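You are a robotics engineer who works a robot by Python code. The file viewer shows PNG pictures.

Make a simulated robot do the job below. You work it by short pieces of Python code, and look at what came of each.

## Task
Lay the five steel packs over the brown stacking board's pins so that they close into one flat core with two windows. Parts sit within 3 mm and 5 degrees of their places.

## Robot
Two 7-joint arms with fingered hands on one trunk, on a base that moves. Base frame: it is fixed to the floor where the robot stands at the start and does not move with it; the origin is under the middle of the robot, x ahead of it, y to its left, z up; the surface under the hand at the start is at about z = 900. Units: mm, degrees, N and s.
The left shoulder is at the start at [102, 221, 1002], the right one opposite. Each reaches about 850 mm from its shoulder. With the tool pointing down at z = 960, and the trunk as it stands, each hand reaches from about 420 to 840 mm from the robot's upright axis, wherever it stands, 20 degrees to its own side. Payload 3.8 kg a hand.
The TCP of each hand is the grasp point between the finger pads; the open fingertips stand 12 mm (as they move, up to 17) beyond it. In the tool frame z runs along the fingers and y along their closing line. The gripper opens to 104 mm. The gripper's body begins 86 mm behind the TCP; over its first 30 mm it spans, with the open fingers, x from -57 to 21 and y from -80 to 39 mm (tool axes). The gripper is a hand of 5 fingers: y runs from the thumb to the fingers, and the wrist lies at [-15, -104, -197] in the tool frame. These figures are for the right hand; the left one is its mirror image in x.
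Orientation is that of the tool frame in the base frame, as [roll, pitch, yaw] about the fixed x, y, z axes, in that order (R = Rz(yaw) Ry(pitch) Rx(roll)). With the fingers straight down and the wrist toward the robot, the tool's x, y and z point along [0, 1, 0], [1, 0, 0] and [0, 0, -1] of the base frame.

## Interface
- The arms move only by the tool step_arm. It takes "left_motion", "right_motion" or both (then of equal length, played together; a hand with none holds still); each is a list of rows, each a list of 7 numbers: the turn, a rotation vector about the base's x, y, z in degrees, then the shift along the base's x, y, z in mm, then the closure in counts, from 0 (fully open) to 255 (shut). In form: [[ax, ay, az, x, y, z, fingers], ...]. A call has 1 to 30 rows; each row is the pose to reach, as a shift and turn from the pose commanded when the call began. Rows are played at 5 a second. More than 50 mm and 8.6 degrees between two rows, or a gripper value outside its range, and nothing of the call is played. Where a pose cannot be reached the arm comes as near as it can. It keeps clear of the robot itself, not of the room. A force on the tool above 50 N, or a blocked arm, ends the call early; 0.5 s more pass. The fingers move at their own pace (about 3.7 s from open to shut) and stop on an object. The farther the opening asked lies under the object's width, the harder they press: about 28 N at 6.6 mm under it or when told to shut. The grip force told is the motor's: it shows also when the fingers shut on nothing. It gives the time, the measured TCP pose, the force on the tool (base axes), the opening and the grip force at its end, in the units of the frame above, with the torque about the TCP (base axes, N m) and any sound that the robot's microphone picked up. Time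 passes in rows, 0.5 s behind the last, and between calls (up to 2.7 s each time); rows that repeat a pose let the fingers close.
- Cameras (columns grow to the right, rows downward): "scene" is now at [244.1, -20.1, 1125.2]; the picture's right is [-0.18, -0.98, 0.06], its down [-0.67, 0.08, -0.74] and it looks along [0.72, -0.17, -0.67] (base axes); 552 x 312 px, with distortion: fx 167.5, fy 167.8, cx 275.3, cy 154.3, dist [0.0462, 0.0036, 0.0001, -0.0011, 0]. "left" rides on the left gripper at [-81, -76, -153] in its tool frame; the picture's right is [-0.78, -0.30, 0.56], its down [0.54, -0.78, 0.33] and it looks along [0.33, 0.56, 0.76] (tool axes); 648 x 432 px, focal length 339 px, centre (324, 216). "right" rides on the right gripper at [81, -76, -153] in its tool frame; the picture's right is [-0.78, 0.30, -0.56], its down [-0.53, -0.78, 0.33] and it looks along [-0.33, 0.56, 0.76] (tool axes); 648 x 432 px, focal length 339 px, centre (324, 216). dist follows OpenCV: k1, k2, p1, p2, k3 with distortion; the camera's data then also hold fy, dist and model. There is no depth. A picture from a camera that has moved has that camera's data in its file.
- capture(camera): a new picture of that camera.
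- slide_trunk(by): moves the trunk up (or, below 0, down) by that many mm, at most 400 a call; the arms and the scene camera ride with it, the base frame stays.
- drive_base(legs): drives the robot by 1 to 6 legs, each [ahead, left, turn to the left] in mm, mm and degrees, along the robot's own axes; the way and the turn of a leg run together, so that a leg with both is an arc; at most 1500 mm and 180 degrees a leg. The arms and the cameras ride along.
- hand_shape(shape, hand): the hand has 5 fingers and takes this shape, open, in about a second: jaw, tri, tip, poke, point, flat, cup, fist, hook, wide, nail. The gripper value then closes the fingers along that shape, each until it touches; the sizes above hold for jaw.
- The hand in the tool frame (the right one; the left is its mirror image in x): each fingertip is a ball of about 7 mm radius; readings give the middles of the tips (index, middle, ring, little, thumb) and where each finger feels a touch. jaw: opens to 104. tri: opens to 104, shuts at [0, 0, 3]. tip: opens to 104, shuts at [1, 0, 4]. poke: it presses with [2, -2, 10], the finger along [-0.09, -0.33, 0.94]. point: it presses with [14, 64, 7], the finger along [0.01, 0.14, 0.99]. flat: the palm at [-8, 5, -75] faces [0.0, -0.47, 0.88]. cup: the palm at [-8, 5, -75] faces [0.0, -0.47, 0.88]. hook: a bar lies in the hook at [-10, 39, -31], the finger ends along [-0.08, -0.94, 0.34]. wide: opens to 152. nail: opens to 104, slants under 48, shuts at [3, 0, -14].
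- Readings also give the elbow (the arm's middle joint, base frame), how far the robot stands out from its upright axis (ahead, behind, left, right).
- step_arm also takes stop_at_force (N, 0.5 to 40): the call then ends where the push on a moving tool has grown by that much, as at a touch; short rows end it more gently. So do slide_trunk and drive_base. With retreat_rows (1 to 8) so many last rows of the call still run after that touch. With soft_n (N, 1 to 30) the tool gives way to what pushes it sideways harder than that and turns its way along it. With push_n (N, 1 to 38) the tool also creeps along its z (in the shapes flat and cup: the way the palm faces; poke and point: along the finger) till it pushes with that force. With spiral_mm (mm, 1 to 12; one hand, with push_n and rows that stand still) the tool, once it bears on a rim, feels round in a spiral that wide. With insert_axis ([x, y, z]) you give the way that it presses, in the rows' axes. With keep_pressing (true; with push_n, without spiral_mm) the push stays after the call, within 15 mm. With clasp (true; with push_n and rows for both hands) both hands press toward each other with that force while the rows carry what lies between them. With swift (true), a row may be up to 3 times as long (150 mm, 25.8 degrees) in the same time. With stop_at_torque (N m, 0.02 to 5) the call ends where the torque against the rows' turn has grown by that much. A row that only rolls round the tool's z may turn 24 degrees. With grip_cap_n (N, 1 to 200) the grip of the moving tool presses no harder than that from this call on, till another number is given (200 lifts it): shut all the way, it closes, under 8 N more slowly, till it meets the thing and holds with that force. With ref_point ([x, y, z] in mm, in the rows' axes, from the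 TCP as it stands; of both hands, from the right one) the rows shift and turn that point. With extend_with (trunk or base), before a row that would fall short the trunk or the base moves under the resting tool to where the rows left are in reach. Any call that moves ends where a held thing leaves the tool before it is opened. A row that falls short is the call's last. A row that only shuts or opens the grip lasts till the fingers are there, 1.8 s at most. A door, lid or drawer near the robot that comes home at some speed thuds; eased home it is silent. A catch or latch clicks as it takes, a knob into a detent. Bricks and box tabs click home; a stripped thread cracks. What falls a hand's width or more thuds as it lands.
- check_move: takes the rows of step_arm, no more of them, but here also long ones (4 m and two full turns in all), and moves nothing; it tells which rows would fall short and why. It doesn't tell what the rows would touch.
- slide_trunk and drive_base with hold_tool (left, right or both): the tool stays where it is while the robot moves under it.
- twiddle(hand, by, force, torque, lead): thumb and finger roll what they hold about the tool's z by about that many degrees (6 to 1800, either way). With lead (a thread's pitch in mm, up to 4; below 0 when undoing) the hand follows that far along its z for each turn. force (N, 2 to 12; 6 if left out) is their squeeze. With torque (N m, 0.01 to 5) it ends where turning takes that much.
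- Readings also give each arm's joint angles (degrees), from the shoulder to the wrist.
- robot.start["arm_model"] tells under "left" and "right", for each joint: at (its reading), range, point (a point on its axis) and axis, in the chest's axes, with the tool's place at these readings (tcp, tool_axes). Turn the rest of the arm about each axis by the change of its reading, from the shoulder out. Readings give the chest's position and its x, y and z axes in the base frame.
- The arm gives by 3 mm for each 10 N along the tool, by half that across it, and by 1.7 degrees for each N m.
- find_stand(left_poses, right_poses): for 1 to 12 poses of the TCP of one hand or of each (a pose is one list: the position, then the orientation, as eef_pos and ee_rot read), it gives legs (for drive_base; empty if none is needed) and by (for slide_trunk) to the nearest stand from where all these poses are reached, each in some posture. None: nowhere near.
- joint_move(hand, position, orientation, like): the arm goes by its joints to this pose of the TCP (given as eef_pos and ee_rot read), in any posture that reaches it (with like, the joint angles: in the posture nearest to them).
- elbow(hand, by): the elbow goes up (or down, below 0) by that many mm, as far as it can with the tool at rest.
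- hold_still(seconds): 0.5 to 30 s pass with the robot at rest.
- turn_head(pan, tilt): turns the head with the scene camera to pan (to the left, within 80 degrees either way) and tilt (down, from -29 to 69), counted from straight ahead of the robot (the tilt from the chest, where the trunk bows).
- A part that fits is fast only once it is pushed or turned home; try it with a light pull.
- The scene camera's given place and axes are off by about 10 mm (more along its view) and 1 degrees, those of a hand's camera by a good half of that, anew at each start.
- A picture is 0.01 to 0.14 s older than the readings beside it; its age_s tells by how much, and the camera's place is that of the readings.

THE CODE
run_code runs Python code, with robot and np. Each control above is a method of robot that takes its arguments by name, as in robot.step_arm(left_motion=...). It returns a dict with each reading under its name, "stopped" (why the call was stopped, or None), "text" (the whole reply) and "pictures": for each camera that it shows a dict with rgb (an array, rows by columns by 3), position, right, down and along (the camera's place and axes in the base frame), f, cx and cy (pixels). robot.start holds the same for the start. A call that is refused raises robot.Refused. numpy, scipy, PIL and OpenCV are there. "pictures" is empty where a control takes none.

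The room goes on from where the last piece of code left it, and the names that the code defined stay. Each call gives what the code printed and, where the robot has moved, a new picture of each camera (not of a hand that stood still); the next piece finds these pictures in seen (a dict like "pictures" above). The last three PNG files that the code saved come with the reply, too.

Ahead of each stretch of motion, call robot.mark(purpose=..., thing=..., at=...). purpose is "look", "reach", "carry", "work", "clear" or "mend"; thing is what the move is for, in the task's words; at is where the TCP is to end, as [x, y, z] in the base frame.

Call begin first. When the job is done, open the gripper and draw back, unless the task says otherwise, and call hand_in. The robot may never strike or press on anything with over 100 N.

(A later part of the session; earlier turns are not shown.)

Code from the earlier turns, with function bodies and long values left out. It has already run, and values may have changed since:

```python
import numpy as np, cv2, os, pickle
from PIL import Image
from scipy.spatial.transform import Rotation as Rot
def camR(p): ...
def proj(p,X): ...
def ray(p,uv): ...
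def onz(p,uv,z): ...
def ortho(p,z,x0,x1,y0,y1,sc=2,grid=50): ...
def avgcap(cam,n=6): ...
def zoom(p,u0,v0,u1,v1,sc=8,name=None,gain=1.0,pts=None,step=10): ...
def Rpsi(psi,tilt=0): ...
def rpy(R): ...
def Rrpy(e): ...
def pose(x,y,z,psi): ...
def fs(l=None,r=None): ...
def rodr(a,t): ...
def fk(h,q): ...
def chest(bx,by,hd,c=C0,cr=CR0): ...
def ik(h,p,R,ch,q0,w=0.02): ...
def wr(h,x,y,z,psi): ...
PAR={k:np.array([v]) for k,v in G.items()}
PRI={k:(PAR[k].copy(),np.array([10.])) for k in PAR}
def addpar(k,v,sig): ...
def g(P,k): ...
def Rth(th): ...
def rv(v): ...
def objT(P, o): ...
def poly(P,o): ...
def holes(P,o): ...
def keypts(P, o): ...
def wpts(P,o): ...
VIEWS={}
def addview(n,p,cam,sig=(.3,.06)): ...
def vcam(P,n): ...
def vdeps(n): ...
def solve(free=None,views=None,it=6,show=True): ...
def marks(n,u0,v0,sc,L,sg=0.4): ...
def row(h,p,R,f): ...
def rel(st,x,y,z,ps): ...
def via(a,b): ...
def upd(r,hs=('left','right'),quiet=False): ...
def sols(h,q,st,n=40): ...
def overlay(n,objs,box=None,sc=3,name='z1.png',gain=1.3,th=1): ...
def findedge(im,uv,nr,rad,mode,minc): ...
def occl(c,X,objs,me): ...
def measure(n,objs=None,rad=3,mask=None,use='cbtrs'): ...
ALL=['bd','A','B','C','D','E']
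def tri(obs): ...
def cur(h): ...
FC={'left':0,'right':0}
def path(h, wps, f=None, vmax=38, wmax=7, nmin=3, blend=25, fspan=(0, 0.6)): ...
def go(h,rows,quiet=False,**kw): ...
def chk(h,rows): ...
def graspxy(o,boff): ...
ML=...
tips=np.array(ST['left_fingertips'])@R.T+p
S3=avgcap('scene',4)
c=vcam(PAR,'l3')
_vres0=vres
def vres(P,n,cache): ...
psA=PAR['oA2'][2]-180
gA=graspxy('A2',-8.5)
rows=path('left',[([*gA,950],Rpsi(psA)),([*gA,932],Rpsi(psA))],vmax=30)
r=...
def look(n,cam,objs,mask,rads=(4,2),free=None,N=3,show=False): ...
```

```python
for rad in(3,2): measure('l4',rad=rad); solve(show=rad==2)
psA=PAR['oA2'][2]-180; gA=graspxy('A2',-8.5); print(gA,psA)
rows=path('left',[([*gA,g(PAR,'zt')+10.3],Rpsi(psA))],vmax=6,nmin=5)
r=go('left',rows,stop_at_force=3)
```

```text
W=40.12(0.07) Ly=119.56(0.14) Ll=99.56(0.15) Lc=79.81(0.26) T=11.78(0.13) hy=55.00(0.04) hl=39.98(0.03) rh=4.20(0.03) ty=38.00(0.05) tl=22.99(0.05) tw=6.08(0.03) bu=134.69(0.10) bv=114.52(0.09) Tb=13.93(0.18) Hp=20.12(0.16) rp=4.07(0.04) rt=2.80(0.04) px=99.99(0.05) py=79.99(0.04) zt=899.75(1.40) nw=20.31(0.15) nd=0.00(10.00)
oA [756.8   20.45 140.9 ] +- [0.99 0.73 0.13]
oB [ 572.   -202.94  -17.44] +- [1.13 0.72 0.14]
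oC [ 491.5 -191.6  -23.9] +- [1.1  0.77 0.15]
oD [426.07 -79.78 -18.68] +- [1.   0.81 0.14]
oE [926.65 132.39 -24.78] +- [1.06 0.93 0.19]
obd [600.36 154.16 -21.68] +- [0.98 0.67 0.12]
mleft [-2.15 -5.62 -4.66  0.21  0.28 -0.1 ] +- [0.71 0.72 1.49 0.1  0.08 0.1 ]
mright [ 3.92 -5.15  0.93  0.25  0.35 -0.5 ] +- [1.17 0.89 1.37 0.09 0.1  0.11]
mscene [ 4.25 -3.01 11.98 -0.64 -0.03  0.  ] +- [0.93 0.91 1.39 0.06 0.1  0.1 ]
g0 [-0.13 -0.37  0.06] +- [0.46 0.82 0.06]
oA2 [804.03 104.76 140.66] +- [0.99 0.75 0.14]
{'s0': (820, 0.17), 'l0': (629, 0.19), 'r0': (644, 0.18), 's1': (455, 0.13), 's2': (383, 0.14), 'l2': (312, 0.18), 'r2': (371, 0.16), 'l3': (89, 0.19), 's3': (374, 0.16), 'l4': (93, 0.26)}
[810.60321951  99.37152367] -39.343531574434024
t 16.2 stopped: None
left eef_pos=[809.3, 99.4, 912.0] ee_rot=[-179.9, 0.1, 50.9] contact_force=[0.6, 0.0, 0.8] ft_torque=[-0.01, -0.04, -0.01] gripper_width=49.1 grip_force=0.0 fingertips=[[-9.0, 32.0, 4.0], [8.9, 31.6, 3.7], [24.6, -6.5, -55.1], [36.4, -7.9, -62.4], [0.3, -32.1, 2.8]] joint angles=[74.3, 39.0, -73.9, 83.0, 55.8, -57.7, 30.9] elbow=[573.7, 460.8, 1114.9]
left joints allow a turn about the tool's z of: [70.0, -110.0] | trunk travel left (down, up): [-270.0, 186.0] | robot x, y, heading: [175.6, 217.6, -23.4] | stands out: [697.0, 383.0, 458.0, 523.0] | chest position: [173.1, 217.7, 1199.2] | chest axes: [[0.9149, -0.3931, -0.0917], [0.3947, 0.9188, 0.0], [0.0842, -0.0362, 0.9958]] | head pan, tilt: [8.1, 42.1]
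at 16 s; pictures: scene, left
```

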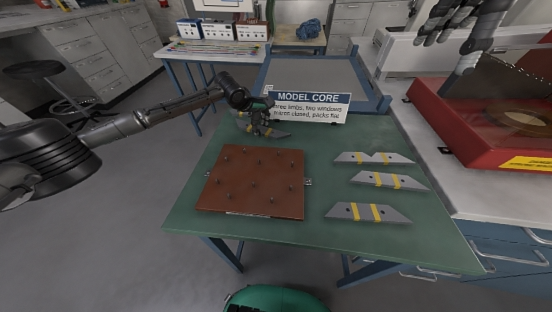

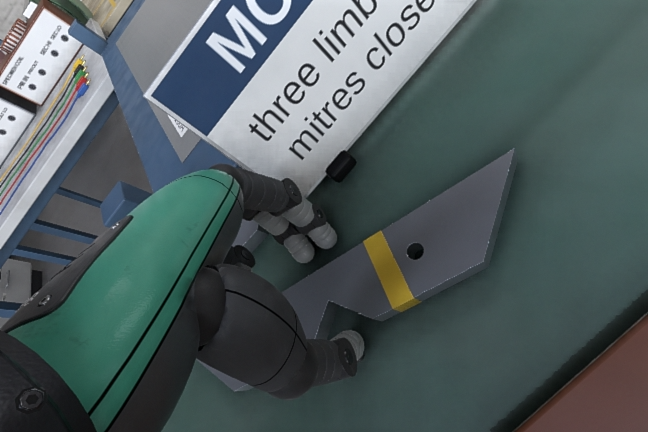

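```python
look('l5','left',['A2','bd'],ML,(3,2)); print(PAR['vl5'],PAR['zt'],PAR['oA2'])
TC={'left':cur('left'),'right':cur('right')}   # tracked commanded poses
def path(h,wps,f=None,vmax=38,wmax=7,nmin=3,blend=25,fstart=0,ref=None):
    p0,R0=ref or TC[h]; k=vmax/wmax
    Q=[np.zeros(6)]+[np.r_[np.degrees(Rot.from_matrix(R@R0.T).as_rotvec())*k,np.array(p)-p0] for p,R in wps]
    D=[Q[0]]
    for i in range(1,len(Q)-1):
        a,b=Q[i-1]-Q[i],Q[i+1]-Q[i]; la,lb=np.linalg.norm(a),np.linalg.norm(b)
        A=Q[i]+a*min(.5,blend/la); B=Q[i]+b*min(.5,blend/lb)
        D+=[(1-t)**2*A+2*t*(1-t)*Q[i]+t*t*B for t in np.linspace(0,1,9)]
    D=np.array(D+[Q[-1]]); d=np.diff(D,axis=0); S=np.r_[0,np.cumsum(np.maximum(np.linalg.norm(d[:,:3],axis=1),np.linalg.norm(d[:,3:],axis=1))+1e-9)]
    for n in range(nmin,60):
        i=np.arange(n); v=np.minimum(1,np.minimum((i+.6)/3.5,(n-i-.6)/3.8))
        if v.sum()*vmax>=S[-1]: break
    ss=np.cumsum(v)/v.sum()*S[-1]; X=np.stack([np.interp(ss,S,D[:,j]) for j in range(6)],1); X[:,:3]/=k
    f=FC[h] if f is None else f
    return np.c_[X,np.where(np.arange(1,n+1)/n>fstart,f,FC[h])].round(3).tolist()
def track(h,rows,r):
    FC[h]=rows[-1][6]
    if r['stopped']: TC[h]=cur(h)
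    else: TC[h]=(TC[h][0]+rows[-1][3:6],rv(rows[-1][:3])@TC[h][1])
    p,R=cur(h); print(h,'meas-cmd',(p-TC[h][0]).round(2),np.degrees(Rot.from_matrix(R@TC[h][1].T).as_rotvec()).round(2))
def go(h,rows,quiet=False,**kw):
    r=robot.step_arm(**{h+'_motion':rows},**kw); upd(r,(h,),quiet); track(h,rows,r); return r
r=go('left',[[0,0,0,.8,0,-.8,135],[0,0,0,.8,0,-.8,255]])
```

```text
[-0.22093982 -0.22900001  0.31088827  0.01139642  0.01561767  0.03238796] [899.62030354] [804.20916312 104.83935823 140.63975508]
t 18.7 stopped: None
left eef_pos=[811.2, 99.5, 911.7] ee_rot=[179.8, 0.2, 50.7] contact_force=[1.4, -1.4, 1.0] ft_torque=[-0.04, -0.02, -0.1] gripper_width=17.4 grip_force=28.0 fingertips=[[-7.7, 16.3, 4.6], [8.9, 16.7, 2.8], [24.8, -8.1, -61.0], [36.2, -7.4, -67.1], [1.3, -15.5, 1.5]] joint angles=[74.1, 38.9, -73.8, 82.6, 55.8, -57.3, 30.6] elbow=[574.6, 461.7, 1113.6]
left_touch: [[-7.8, 13.4, 3.8], [8.5, 12.1, 3.3], -, -, [-0.1, -11.1, 1.4]] | left joints allow a turn about the tool's z of: [70.0, -110.0] | trunk travel left (down, up): [-270.0, 186.0] | robot x, y, heading: [175.6, 217.6, -23.5] | stands out: [688.0, 383.0, 457.0, 523.0] | chest position: [173.3, 217.5, 1199.2] | chest axes: [[0.9149, -0.3931, -0.0919], [0.3948, 0.9188, 0.0001], [0.0844, -0.0364, 0.9958]] | head pan, tilt: [8.1, 42.1]
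left meas-cmd [1.1 0.1 0.5] [-0.27 -0.17 -0.2 ]
at 19 s; pictures: scene, left
```

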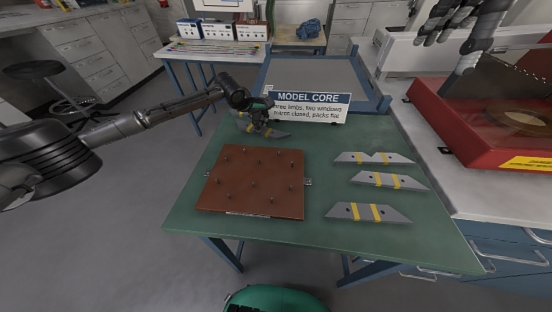

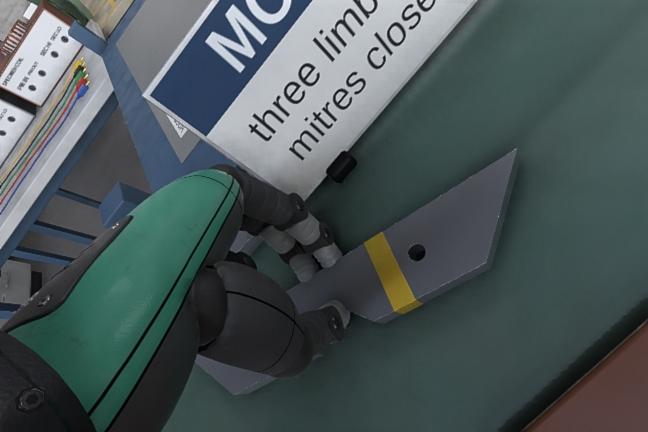

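```python
def place_xy(a,b):
    R,t=objT(PAR,'bd'); return (t+R@[a,b,0])[:2]
robot.mark(purpose='carry',thing='far yoke pack',at=[*place_xy(0,88.5),926])
MLc=[[(0,320),(120,210),(205,158),(245,160),(305,190),(338,235),(345,262),(322,275),(312,288),(292,288),(300,308),(335,296),(354,310),(348,340),(315,362),(295,380),(265,382),(225,372),(200,362),(170,432),(0,432)]]
def heldpar(name,R,t,sig=(10,10,10,10,10,10)):
    th=np.degrees(np.arctan2(R[1,1],R[0,1])); w=np.degrees(Rot.from_matrix(R@Rth(th).T).as_rotvec())
    addpar('o'+name,[*t,w[0],w[1],th+w[2]],sig)
def inhand(h,o): 
    R,t=objT(PAR,o); p,Rt=cur(h); return Rt.T@R,Rt.T@(t-p)
addpar('oA3',PAR['oA2'],[10]*3); look('l6','left',['A3','bd'],MLc,(4,2),['oA3','vl6']); print(PAR['oA3'])
IH=inhand('left','A3'); print(IH[1])
p,R=TC['left']
r=go('left',path('left',[(p+[0,0,52],R)],vmax=14))
p,R=cur('left'); heldpar('A4',R@IH[0],p+R@IH[1]); look('l7','left',['A4'],MLc,())
overlay('l7',['A4','bd'],(140,100,648,432),3.6,'z1.png',1.8);
```

```text
[805.13556864 104.74862785 140.79649107]
[ 0.22161927 -8.01834594  0.29099864]
t 21.2 stopped: None
left eef_pos=[810.3, 100.1, 962.1] ee_rot=[-179.9, 0.1, 50.8] contact_force=[0.2, -0.3, -7.3] ft_torque=[-0.02, -0.04, -0.03] gripper_width=16.2 grip_force=27.8 fingertips=[[-7.7, 16.3, 4.6], [8.5, 15.7, 2.8], [25.2, -4.5, -64.8], [37.2, -5.6, -70.0], [-1.6, -14.5, 1.9]] joint angles=[77.8, 39.5, -71.1, 85.0, 58.5, -63.3, 29.8] elbow=[581.0, 464.0, 1129.6]
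left_touch: [[-7.9, 12.0, 3.9], [7.5, 10.1, 2.7], -, -, [-1.0, -11.5, 2.1]] | left joints allow a turn about the tool's z of: [80.0, -110.0] | trunk travel left (down, up): [-270.0, 186.0] | robot x, y, heading: [175.6, 217.6, -23.4] | stands out: [686.0, 383.0, 461.0, 523.0] | chest position: [174.5, 217.8, 1199.0] | chest axes: [[0.9149, -0.393, -0.0925], [0.3947, 0.9188, -0.0001], [0.0851, -0.0364, 0.9957]] | head pan, tilt: [8.1, 42.1]
left meas-cmd [ 0.2  0.7 -1.1] [ 0.  -0.  -0.1]
at 21 s; pictures: scene, left, z1.png
```

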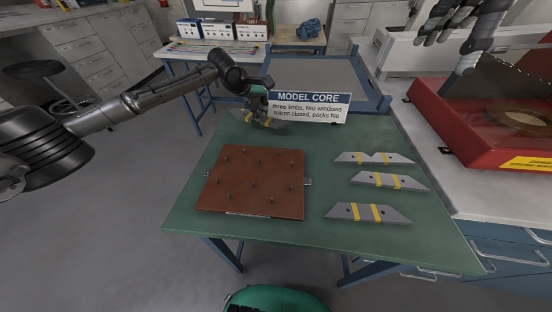

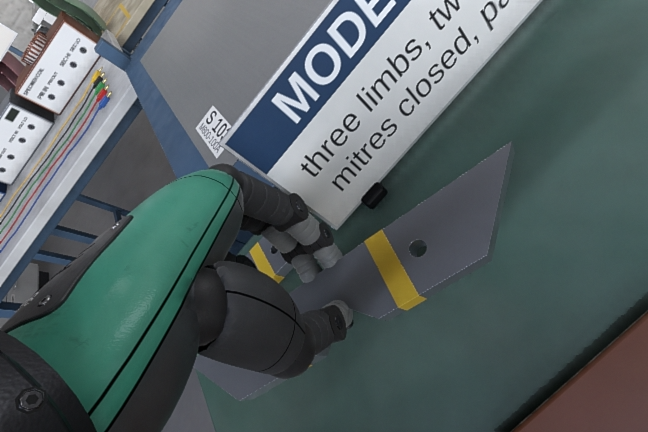

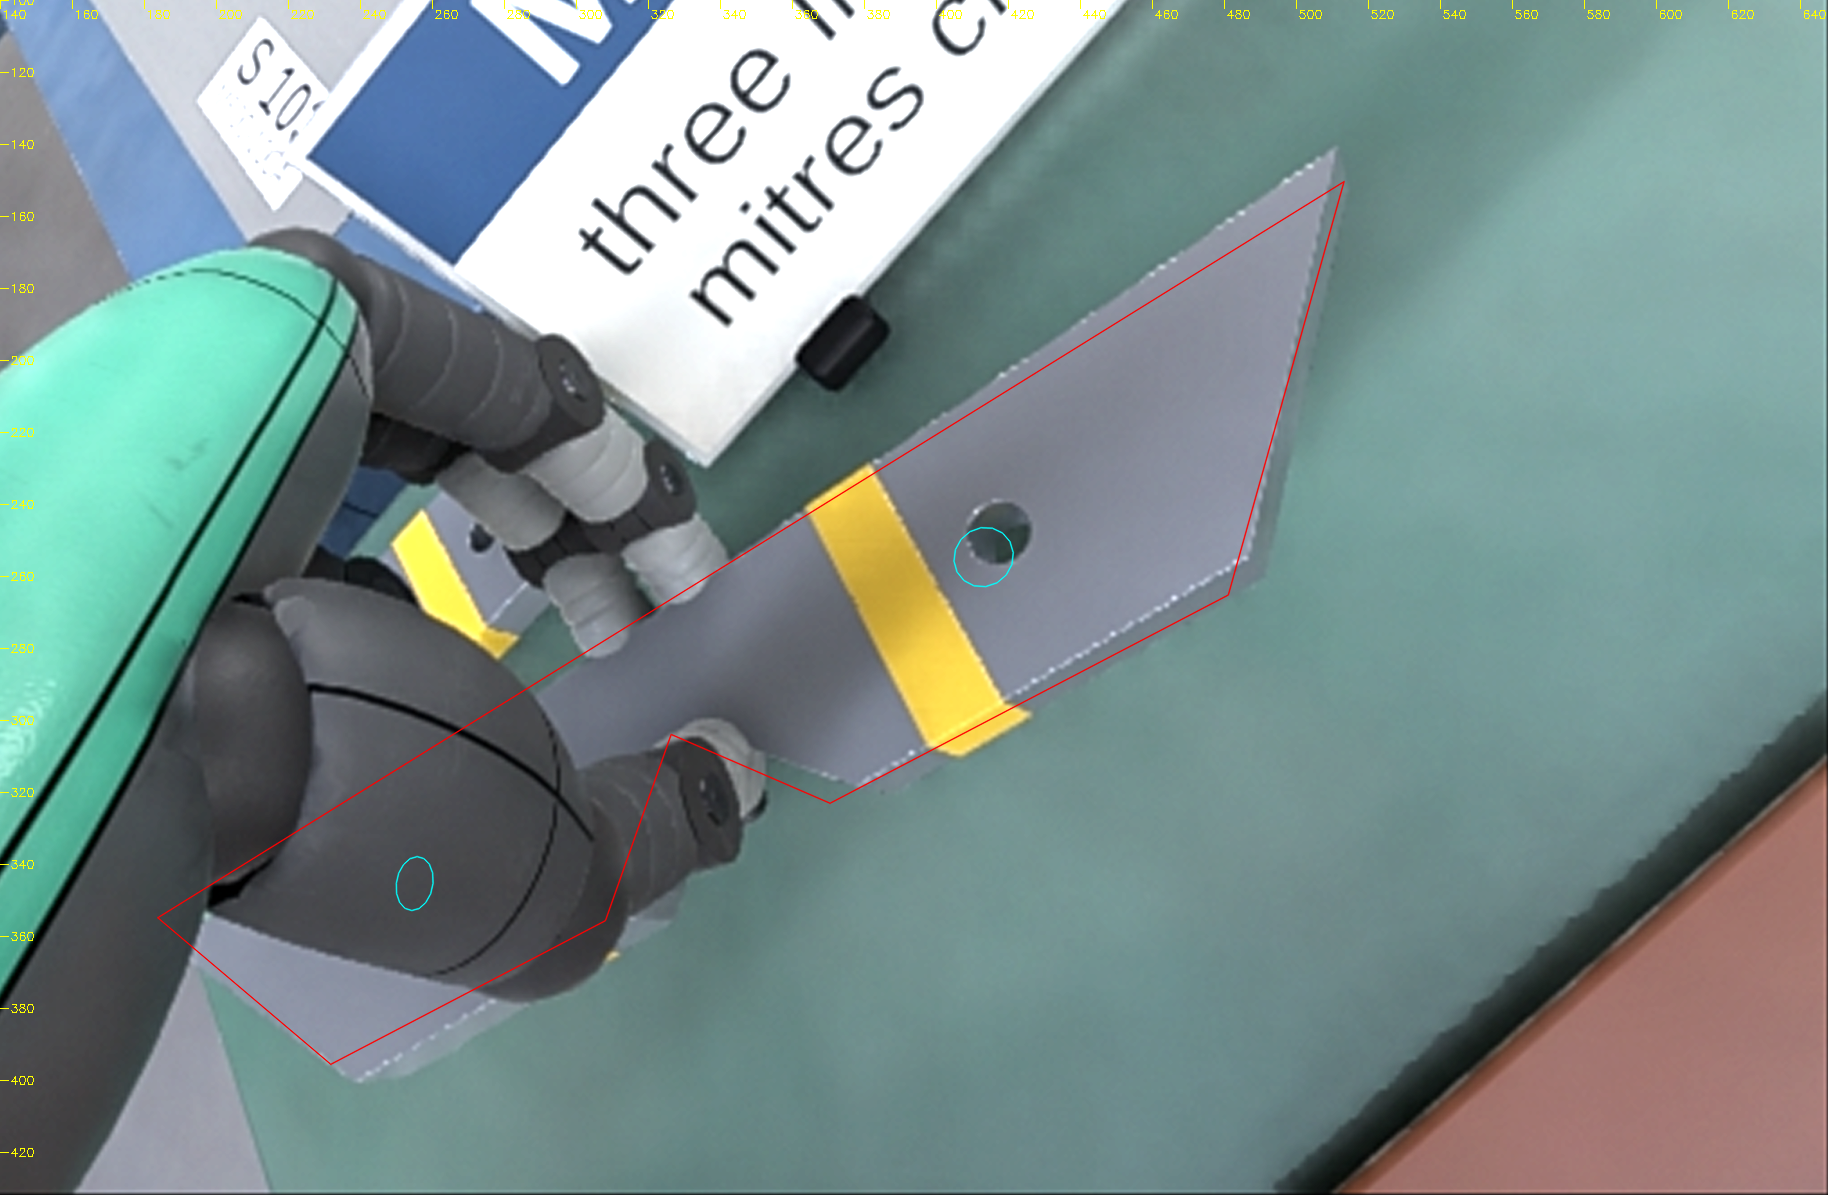

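```python
marks('l7',140,100,3.6,[('A4','h',0,999,532),('A4','c',0,1338,145),('A4','c',6,1250,560),('A4','c',5,857,785),('A4','c',2,358,1082)],.8)
solve(['oA4'],['l7'],show=False)
for rad in(3,2): measure('l7',rad=rad); solve(['oA4'],['l7'],show=rad==2)
IH=inhand('left','A4'); print(IH[1],rpy(IH[0]))
overlay('l7',['A4','bd'],(140,100,648,432),3.6,'z1.png',1.8);
look('s7','scene',['bd','B','C','D'],[],(2,),['vs7'])
overlay('s7',['A4','bd','E'],(200,85,330,160),12,'z2.png',1.8);
```

```text
oA4 [801.29 103.11 961.99  -0.83  -1.09 143.59] +- [0.15 0.07 0.28 0.31 0.51 0.09]
{'l7': (89, 0.3)}
[-3.36207286 -8.89065347  0.13608125] [178.5290484    0.07494035  -2.78570461]
at 21 s; pictures: z1.png, z2.png
```

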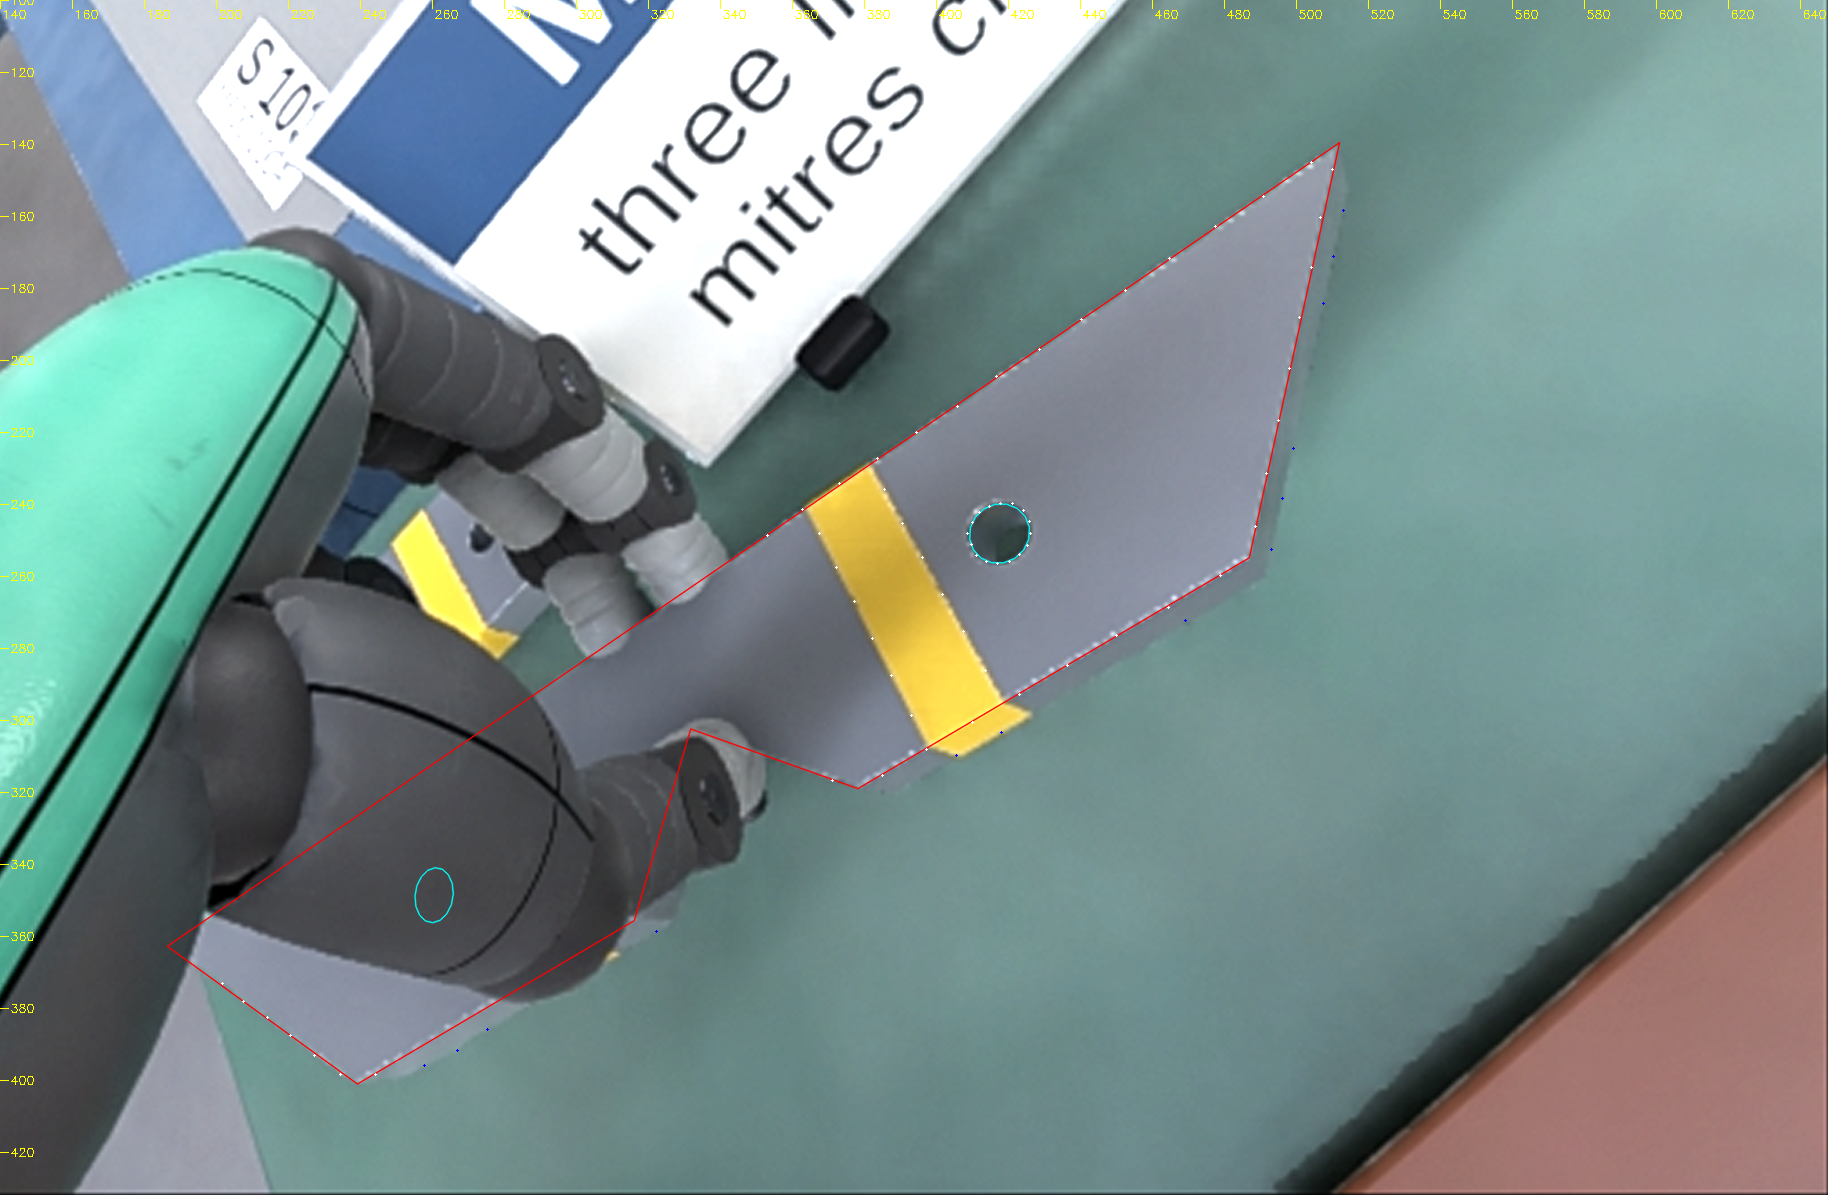

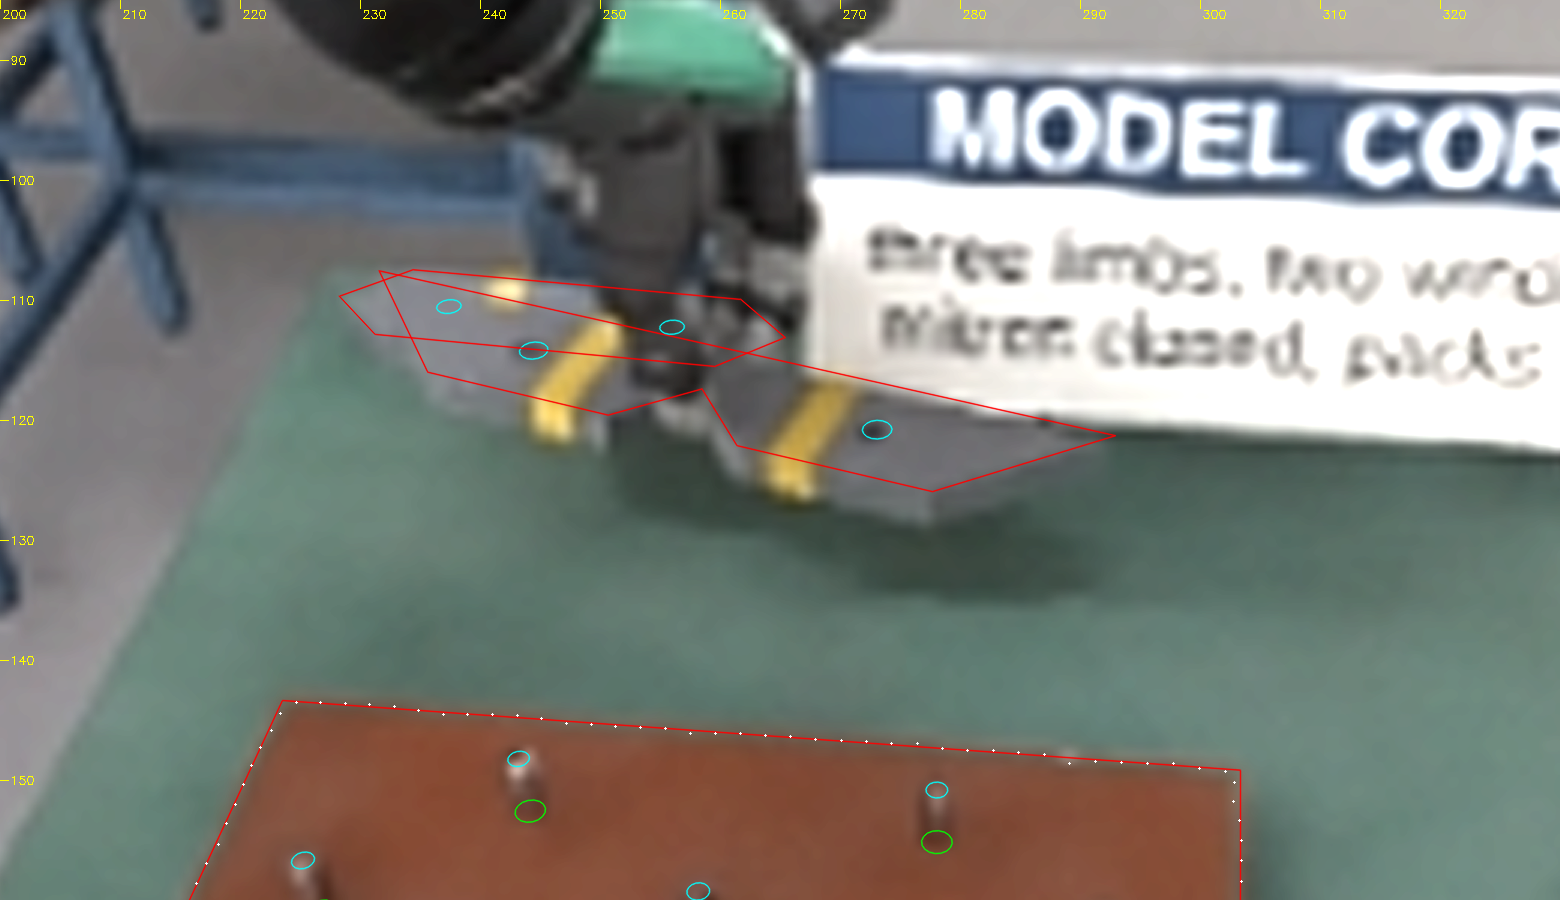

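```python
SLOT=dict(A=(0,80,180),B=(0,-80,0),E=(0,0,-90),D=(-100,0,-90),C=(100,0,90))
def slotT(k,dz):
    a,b,th=SLOT[k]; R,t=objT(PAR,'bd'); return Rth(PAR['obd'][2]+th),t+R@[a,b,12+dz]
def toolfor(k,dz,IH):
    R,t=slotT(k,dz); Rt=R@IH[0].T; return t-Rt@IH[1],Rt
def holeerr(o):
    R,t=objT(PAR,o); R1,t1=slotT(o[0],0); Hh=np.c_[holes(PAR,o),[-12,-12]]
    e=(Hh@R.T+t)-(Hh@R1.T+t1); print('hole bottoms minus pin feet (base axes):',e.round(2).tolist(),'tilt',PAR['o'+o][3:5].round(2)); return e
p,R=toolfor('A',24,IH); print(p,rpy(R))
rows=path('left',[(p+[0,0,13],R),(p+[0,-.4,.8],R)],vmax=26,wmax=5,blend=12)
if chk('left',rows): r=go('left',rows)
p,R=cur('left'); heldpar('A5',R@IH[0],p+R@IH[1]); look('l8','left',['A5','bd'],MLc,())
overlay('l8',['A5','bd'],(140,100,648,432),3.6,'z1.png',1.8);
```

```text
[684.24632534 124.03471616 949.45635757] [-178.53442437    0.14630849   65.54588056]
9 rows: every row is in reach
t 23.5 stopped: None
left eef_pos=[682.8, 123.5, 950.4] ee_rot=[-178.3, -0.1, 65.6] contact_force=[0.7, 0.6, -6.4] ft_torque=[-0.04, -0.03, -0.02] gripper_width=16.2 grip_force=27.9 fingertips=[[-9.0, 16.2, 4.1], [8.5, 15.7, 2.8], [25.0, -4.6, -65.9], [37.5, -6.4, -70.9], [-1.6, -14.5, 1.9]] joint angles=[74.6, 47.6, -75.1, 115.7, 45.3, -80.2, 65.7] elbow=[562.2, 503.3, 1127.3]
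left_touch: [[-9.1, 11.6, 4.9], [8.2, 10.6, 2.8], -, -, [-0.8, -12.2, 1.8]] | left joints allow a turn about the tool's z of: [210.0, -120.0] | trunk travel left (down, up): [-270.0, 186.0] | robot x, y, heading: [175.6, 217.6, -23.4] | stands out: [560.0, 383.0, 486.0, 523.0] | chest position: [174.1, 218.0, 1199.1] | chest axes: [[0.9149, -0.393, -0.0921], [0.3947, 0.9188, -0.0001], [0.0847, -0.0363, 0.9957]] | head pan, tilt: [8.1, 42.1]
left meas-cmd [-1.45 -0.14  0.14] [0.32 0.11 0.05]
at 23 s; pictures: scene, left, z1.png
```

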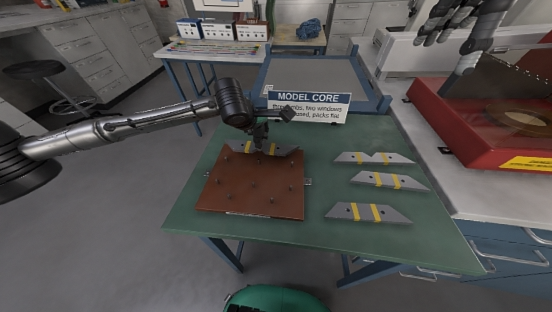

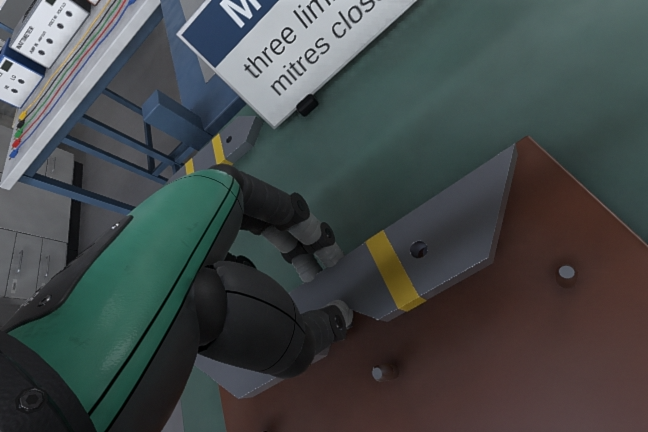

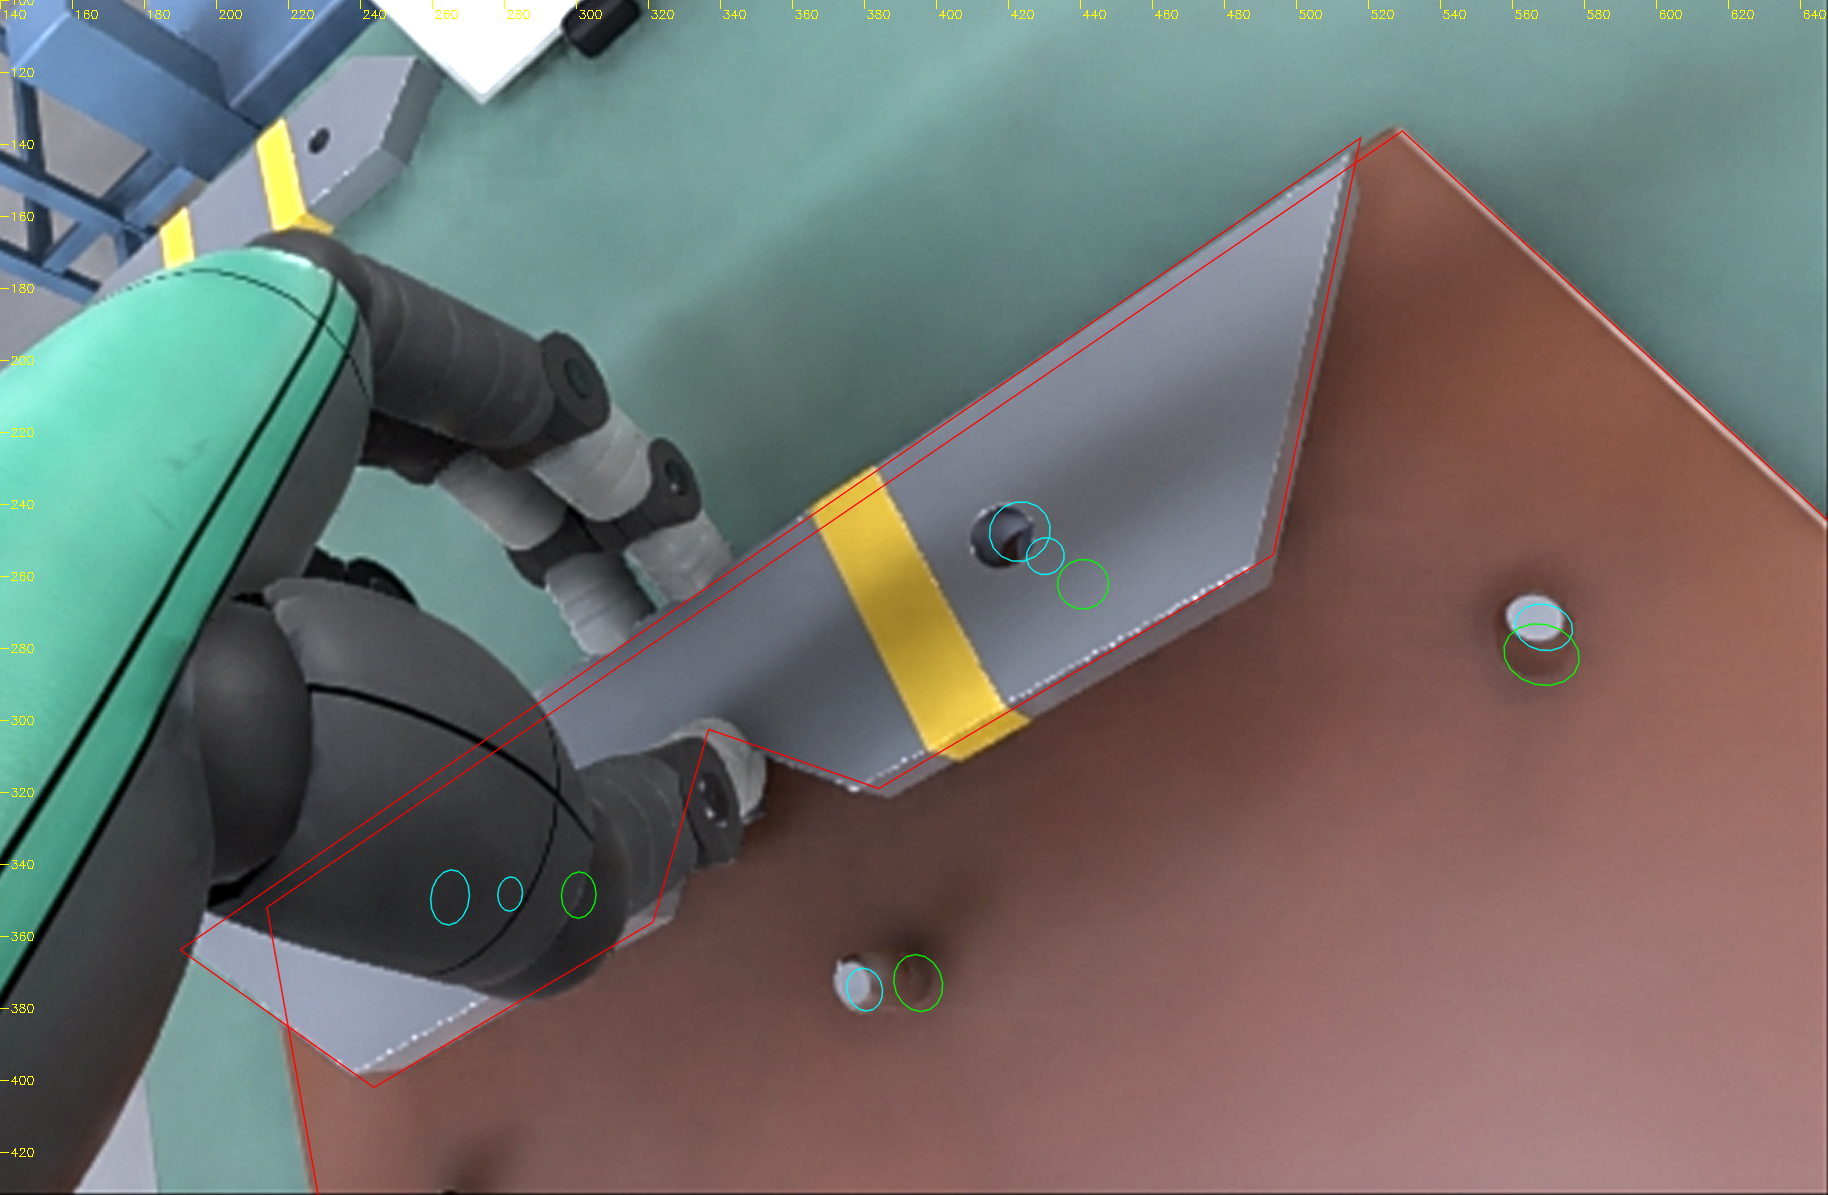

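```python
print(r['pictures'].keys())
def cit(p,tool): 
    pt,R=tool; return (R.T@(p['position']-pt)).round(2), rpy(R.T@camR(p)).round(2)
if 'left' in r['pictures']: print('reply',r['pictures']['left']['position'],cit(r['pictures']['left'],cur('left')))
print('seen',seen['left']['position'])
for n in('l4','l5','l6','l7','l8'): print(n,VIEWS[n]['p']['position'],cit(VIEWS[n]['p'],VIEWS[n]['tool']))
q=robot.capture(camera='left'); print(q.keys(),q['pictures']['left']['position'],q['pictures']['left']['age_s'])
print(np.abs(q['pictures']['left']['rgb'].astype(float)-VIEWS['l8']['p']['rgb']).mean())
```

```text
dict_keys([])
seen [ 584.8   79.3 1105.7]
l4 [ 699.9   87.6 1083.7] (array([ -80.82,  -78.13, -153.33]), array([  23.6 ,  -33.7 , -159.13]))
l5 [ 699.1   86.  1064.5] (array([ -80.17,  -77.34, -152.23]), array([  23.54,  -33.84, -158.94]))
l6 [ 701.2   85.6 1063.7] (array([ -80.96,  -75.79, -151.98]), array([  23.37,  -33.84, -158.95]))
l7 [ 699.    84.1 1114.9] (array([ -83.01,  -76.41, -152.52]), array([  23.62,  -33.81, -159.18]))
l8 [ 584.8   79.3 1105.7] (array([ -80.47,  -75.57, -153.27]), array([  23.6 ,  -33.86, -158.95]))
dict_keys(['stopped', 'text', 'taken', 'pictures']) [ 584.8   79.3 1105.7] 0.05
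4.488961762688614
at 23 s; pictures: none, as the robot has not moved
```

```python
print('E hole in l7',proj(vcam(PAR,'l7'),wpts(PAR,'E')['h'][1]),(140+481/3.6,100+540/3.6))
HS=np.array([.8]*3+[.1]*3)
for n,V in VIEWS.items():
    if V['cam']!='scene': PRI['v'+n]=(np.zeros(6),HS.copy())
marks('l8',140,100,3.6,[('A5','h',0,1002,537),('A5','c',0,1350,150),('A5','c',6,1255,565),('A5','c',5,855,789),('A5','c',2,353,1074),('bd','h',4,1535,617),('bd','h',3,853,983),('E','h',1,319,140)],1)
solve(['oA5','vl8'],['l8'],show=False); VIEWS['l8']['pts']=[]
measure('l8',['A5','bd','E'],2.5); measure('l7',['A4','bd'],3); solve(show=False); measure('l8',rad=1.6);  measure('l7',rad=1.6); solve(show=2)
holeerr('A5')
overlay('l8',['A5','bd','E'],(140,100,648,432),3.6,'z1.png',1.8);
overlay('l8',['A5','bd'],(390,225,460,280),20,'z2.png',2.2);
```

```text
E hole in l7 [273.56621191 249.78562282] (273.6111111111111, 250.0)
W=40.11(0.06) Ly=119.47(0.12) Ll=99.55(0.15) Lc=79.78(0.23) T=11.72(0.12) hy=55.00(0.04) hl=39.98(0.03) rh=4.26(0.02) ty=37.98(0.04) tl=22.98(0.05) tw=6.04(0.02) bu=134.65(0.09) bv=114.51(0.09) Tb=13.92(0.18) Hp=20.24(0.15) rp=4.06(0.04) rt=2.80(0.03) px=100.01(0.04) py=79.99(0.04) zt=900.29(1.42) nw=20.27(0.11) nd=-0.00(10.00)
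oA [756.81  20.34 140.9 ] +- [1.03 0.77 0.14]
oB [ 572.08 -202.94  -17.45] +- [1.19 0.76 0.15]
oC [ 491.6 -191.6  -23.9] +- [1.17 0.81 0.16]
oD [426.19 -79.8  -18.69] +- [1.05 0.87 0.15]
oE [926.65 132.25 -24.84] +- [1.08 0.98 0.19]
obd [600.38 154.02 -21.68] +- [1.01 0.72 0.13]
mleft [-2.02 -5.97 -4.95  0.14  0.27 -0.12] +- [0.72 0.72 1.53 0.1  0.08 0.11]
mright [ 4.05 -5.13  0.64  0.27  0.32 -0.51] +- [1.28 1.07 1.49 0.11 0.11 0.12]
mscene [ 4.33 -3.35 11.79 -0.64 -0.04 -0.01] +- [1.02 0.93 1.45 0.06 0.1  0.11]
vs0 [-0.09  0.01  0.12  0.01 -0.01  0.01] +- [0.29 0.29 0.27 0.05 0.05 0.05]
vl0 [-0.21  0.29  0.51 -0.01 -0.04 -0.04] +- [0.6  0.61 0.38 0.07 0.07 0.07]
vr0 [ 0.59 -0.18  0.28 -0.06 -0.01 -0.01] +- [0.66 0.65 0.58 0.08 0.08 0.08]
vs1 [ 0.44 -0.36 -0.47  0.03 -0.02 -0.03] +- [0.78 0.77 0.65 0.08 0.07 0.07]
g0 [-0.01 -0.15  0.03] +- [0.58 0.83 0.06]
vs2 [ 0.34  0.02 -0.36 -0.01  0.05  0.01] +- [0.65 0.69 0.55 0.07 0.07 0.07]
vl2 [ 0.21 -0.18  0.11  0.05 -0.03 -0.04] +- [0.48 0.48 0.4  0.08 0.08 0.06]
vr2 [-0.28  0.29 -0.13  0.04 -0.01  0.02] +- [0.65 0.65 0.58 0.08 0.08 0.08]
vl3 [-0.06 -0.35 -0.28 -0.01  0.01  0.01] +- [0.43 0.38 0.47 0.09 0.1  0.07]
vs3 [ 0.29  0.18 -0.24 -0.02  0.05  0.  ] +- [0.65 0.69 0.55 0.07 0.07 0.07]
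oA2 [803.98 104.67 140.66] +- [1.03 0.8  0.15]
vl4 [0.73 0.15 0.25 0.01 0.01 0.01] +- [0.41 0.42 0.4  0.09 0.1  0.08]
vl5 [-0.17 -0.31  0.71  0.    0.01  0.01] +- [0.41 0.41 0.38 0.09 0.09 0.08]
oA3 [804.77 104.66 140.82] +- [1.28 1.04 0.19]
vl6 [-0.    0.    0.15 -0.01  0.02  0.  ] +- [0.8  0.8  0.4  0.09 0.1  0.1 ]
oA4 [800.96 103.03 962.31  -0.76  -1.01 143.63] +- [1.28 1.04 1.63 0.34 0.53 0.19]
vl7 [ 0.02  0.01 -0.    0.   -0.   -0.  ] +- [0.8 0.8 0.8 0.1 0.1 0.1]
vs7 [ 0.22  0.15 -0.42 -0.02  0.02 -0.01] +- [0.74 0.69 0.57 0.07 0.09 0.08]
oA5 [674.16 125.75 950.16   0.72   0.62 157.35] +- [1.02 0.73 1.46 0.23 0.55 0.16]
vl8 [-0.99  0.18 -1.43 -0.01  0.03  0.06] +- [0.38 0.42 0.36 0.08 0.07 0.06]
{'s0': (820, 0.17), 'l0': (629, 0.2), 'r0': (644, 0.18), 's1': (455, 0.13), 's2': (383, 0.14), 'l2': (312, 0.2), 'r2': (371, 0.15), 'l3': (89, 0.2), 's3': (374, 0.16), 'l4': (93, 0.25), 'l5': (92, 0.18), 'l6': (86, 0.25), 'l7': (89, 0.28), 's7': (276, 0.14), 'l8': (209, 0.24)}
hole bottoms minus pin feet (base axes): [[-1.55, 1.79, 23.55], [0.17, 1.09, 24.36]] tilt [0.72 0.62]
at 23 s; pictures: z1.png, z2.png
```

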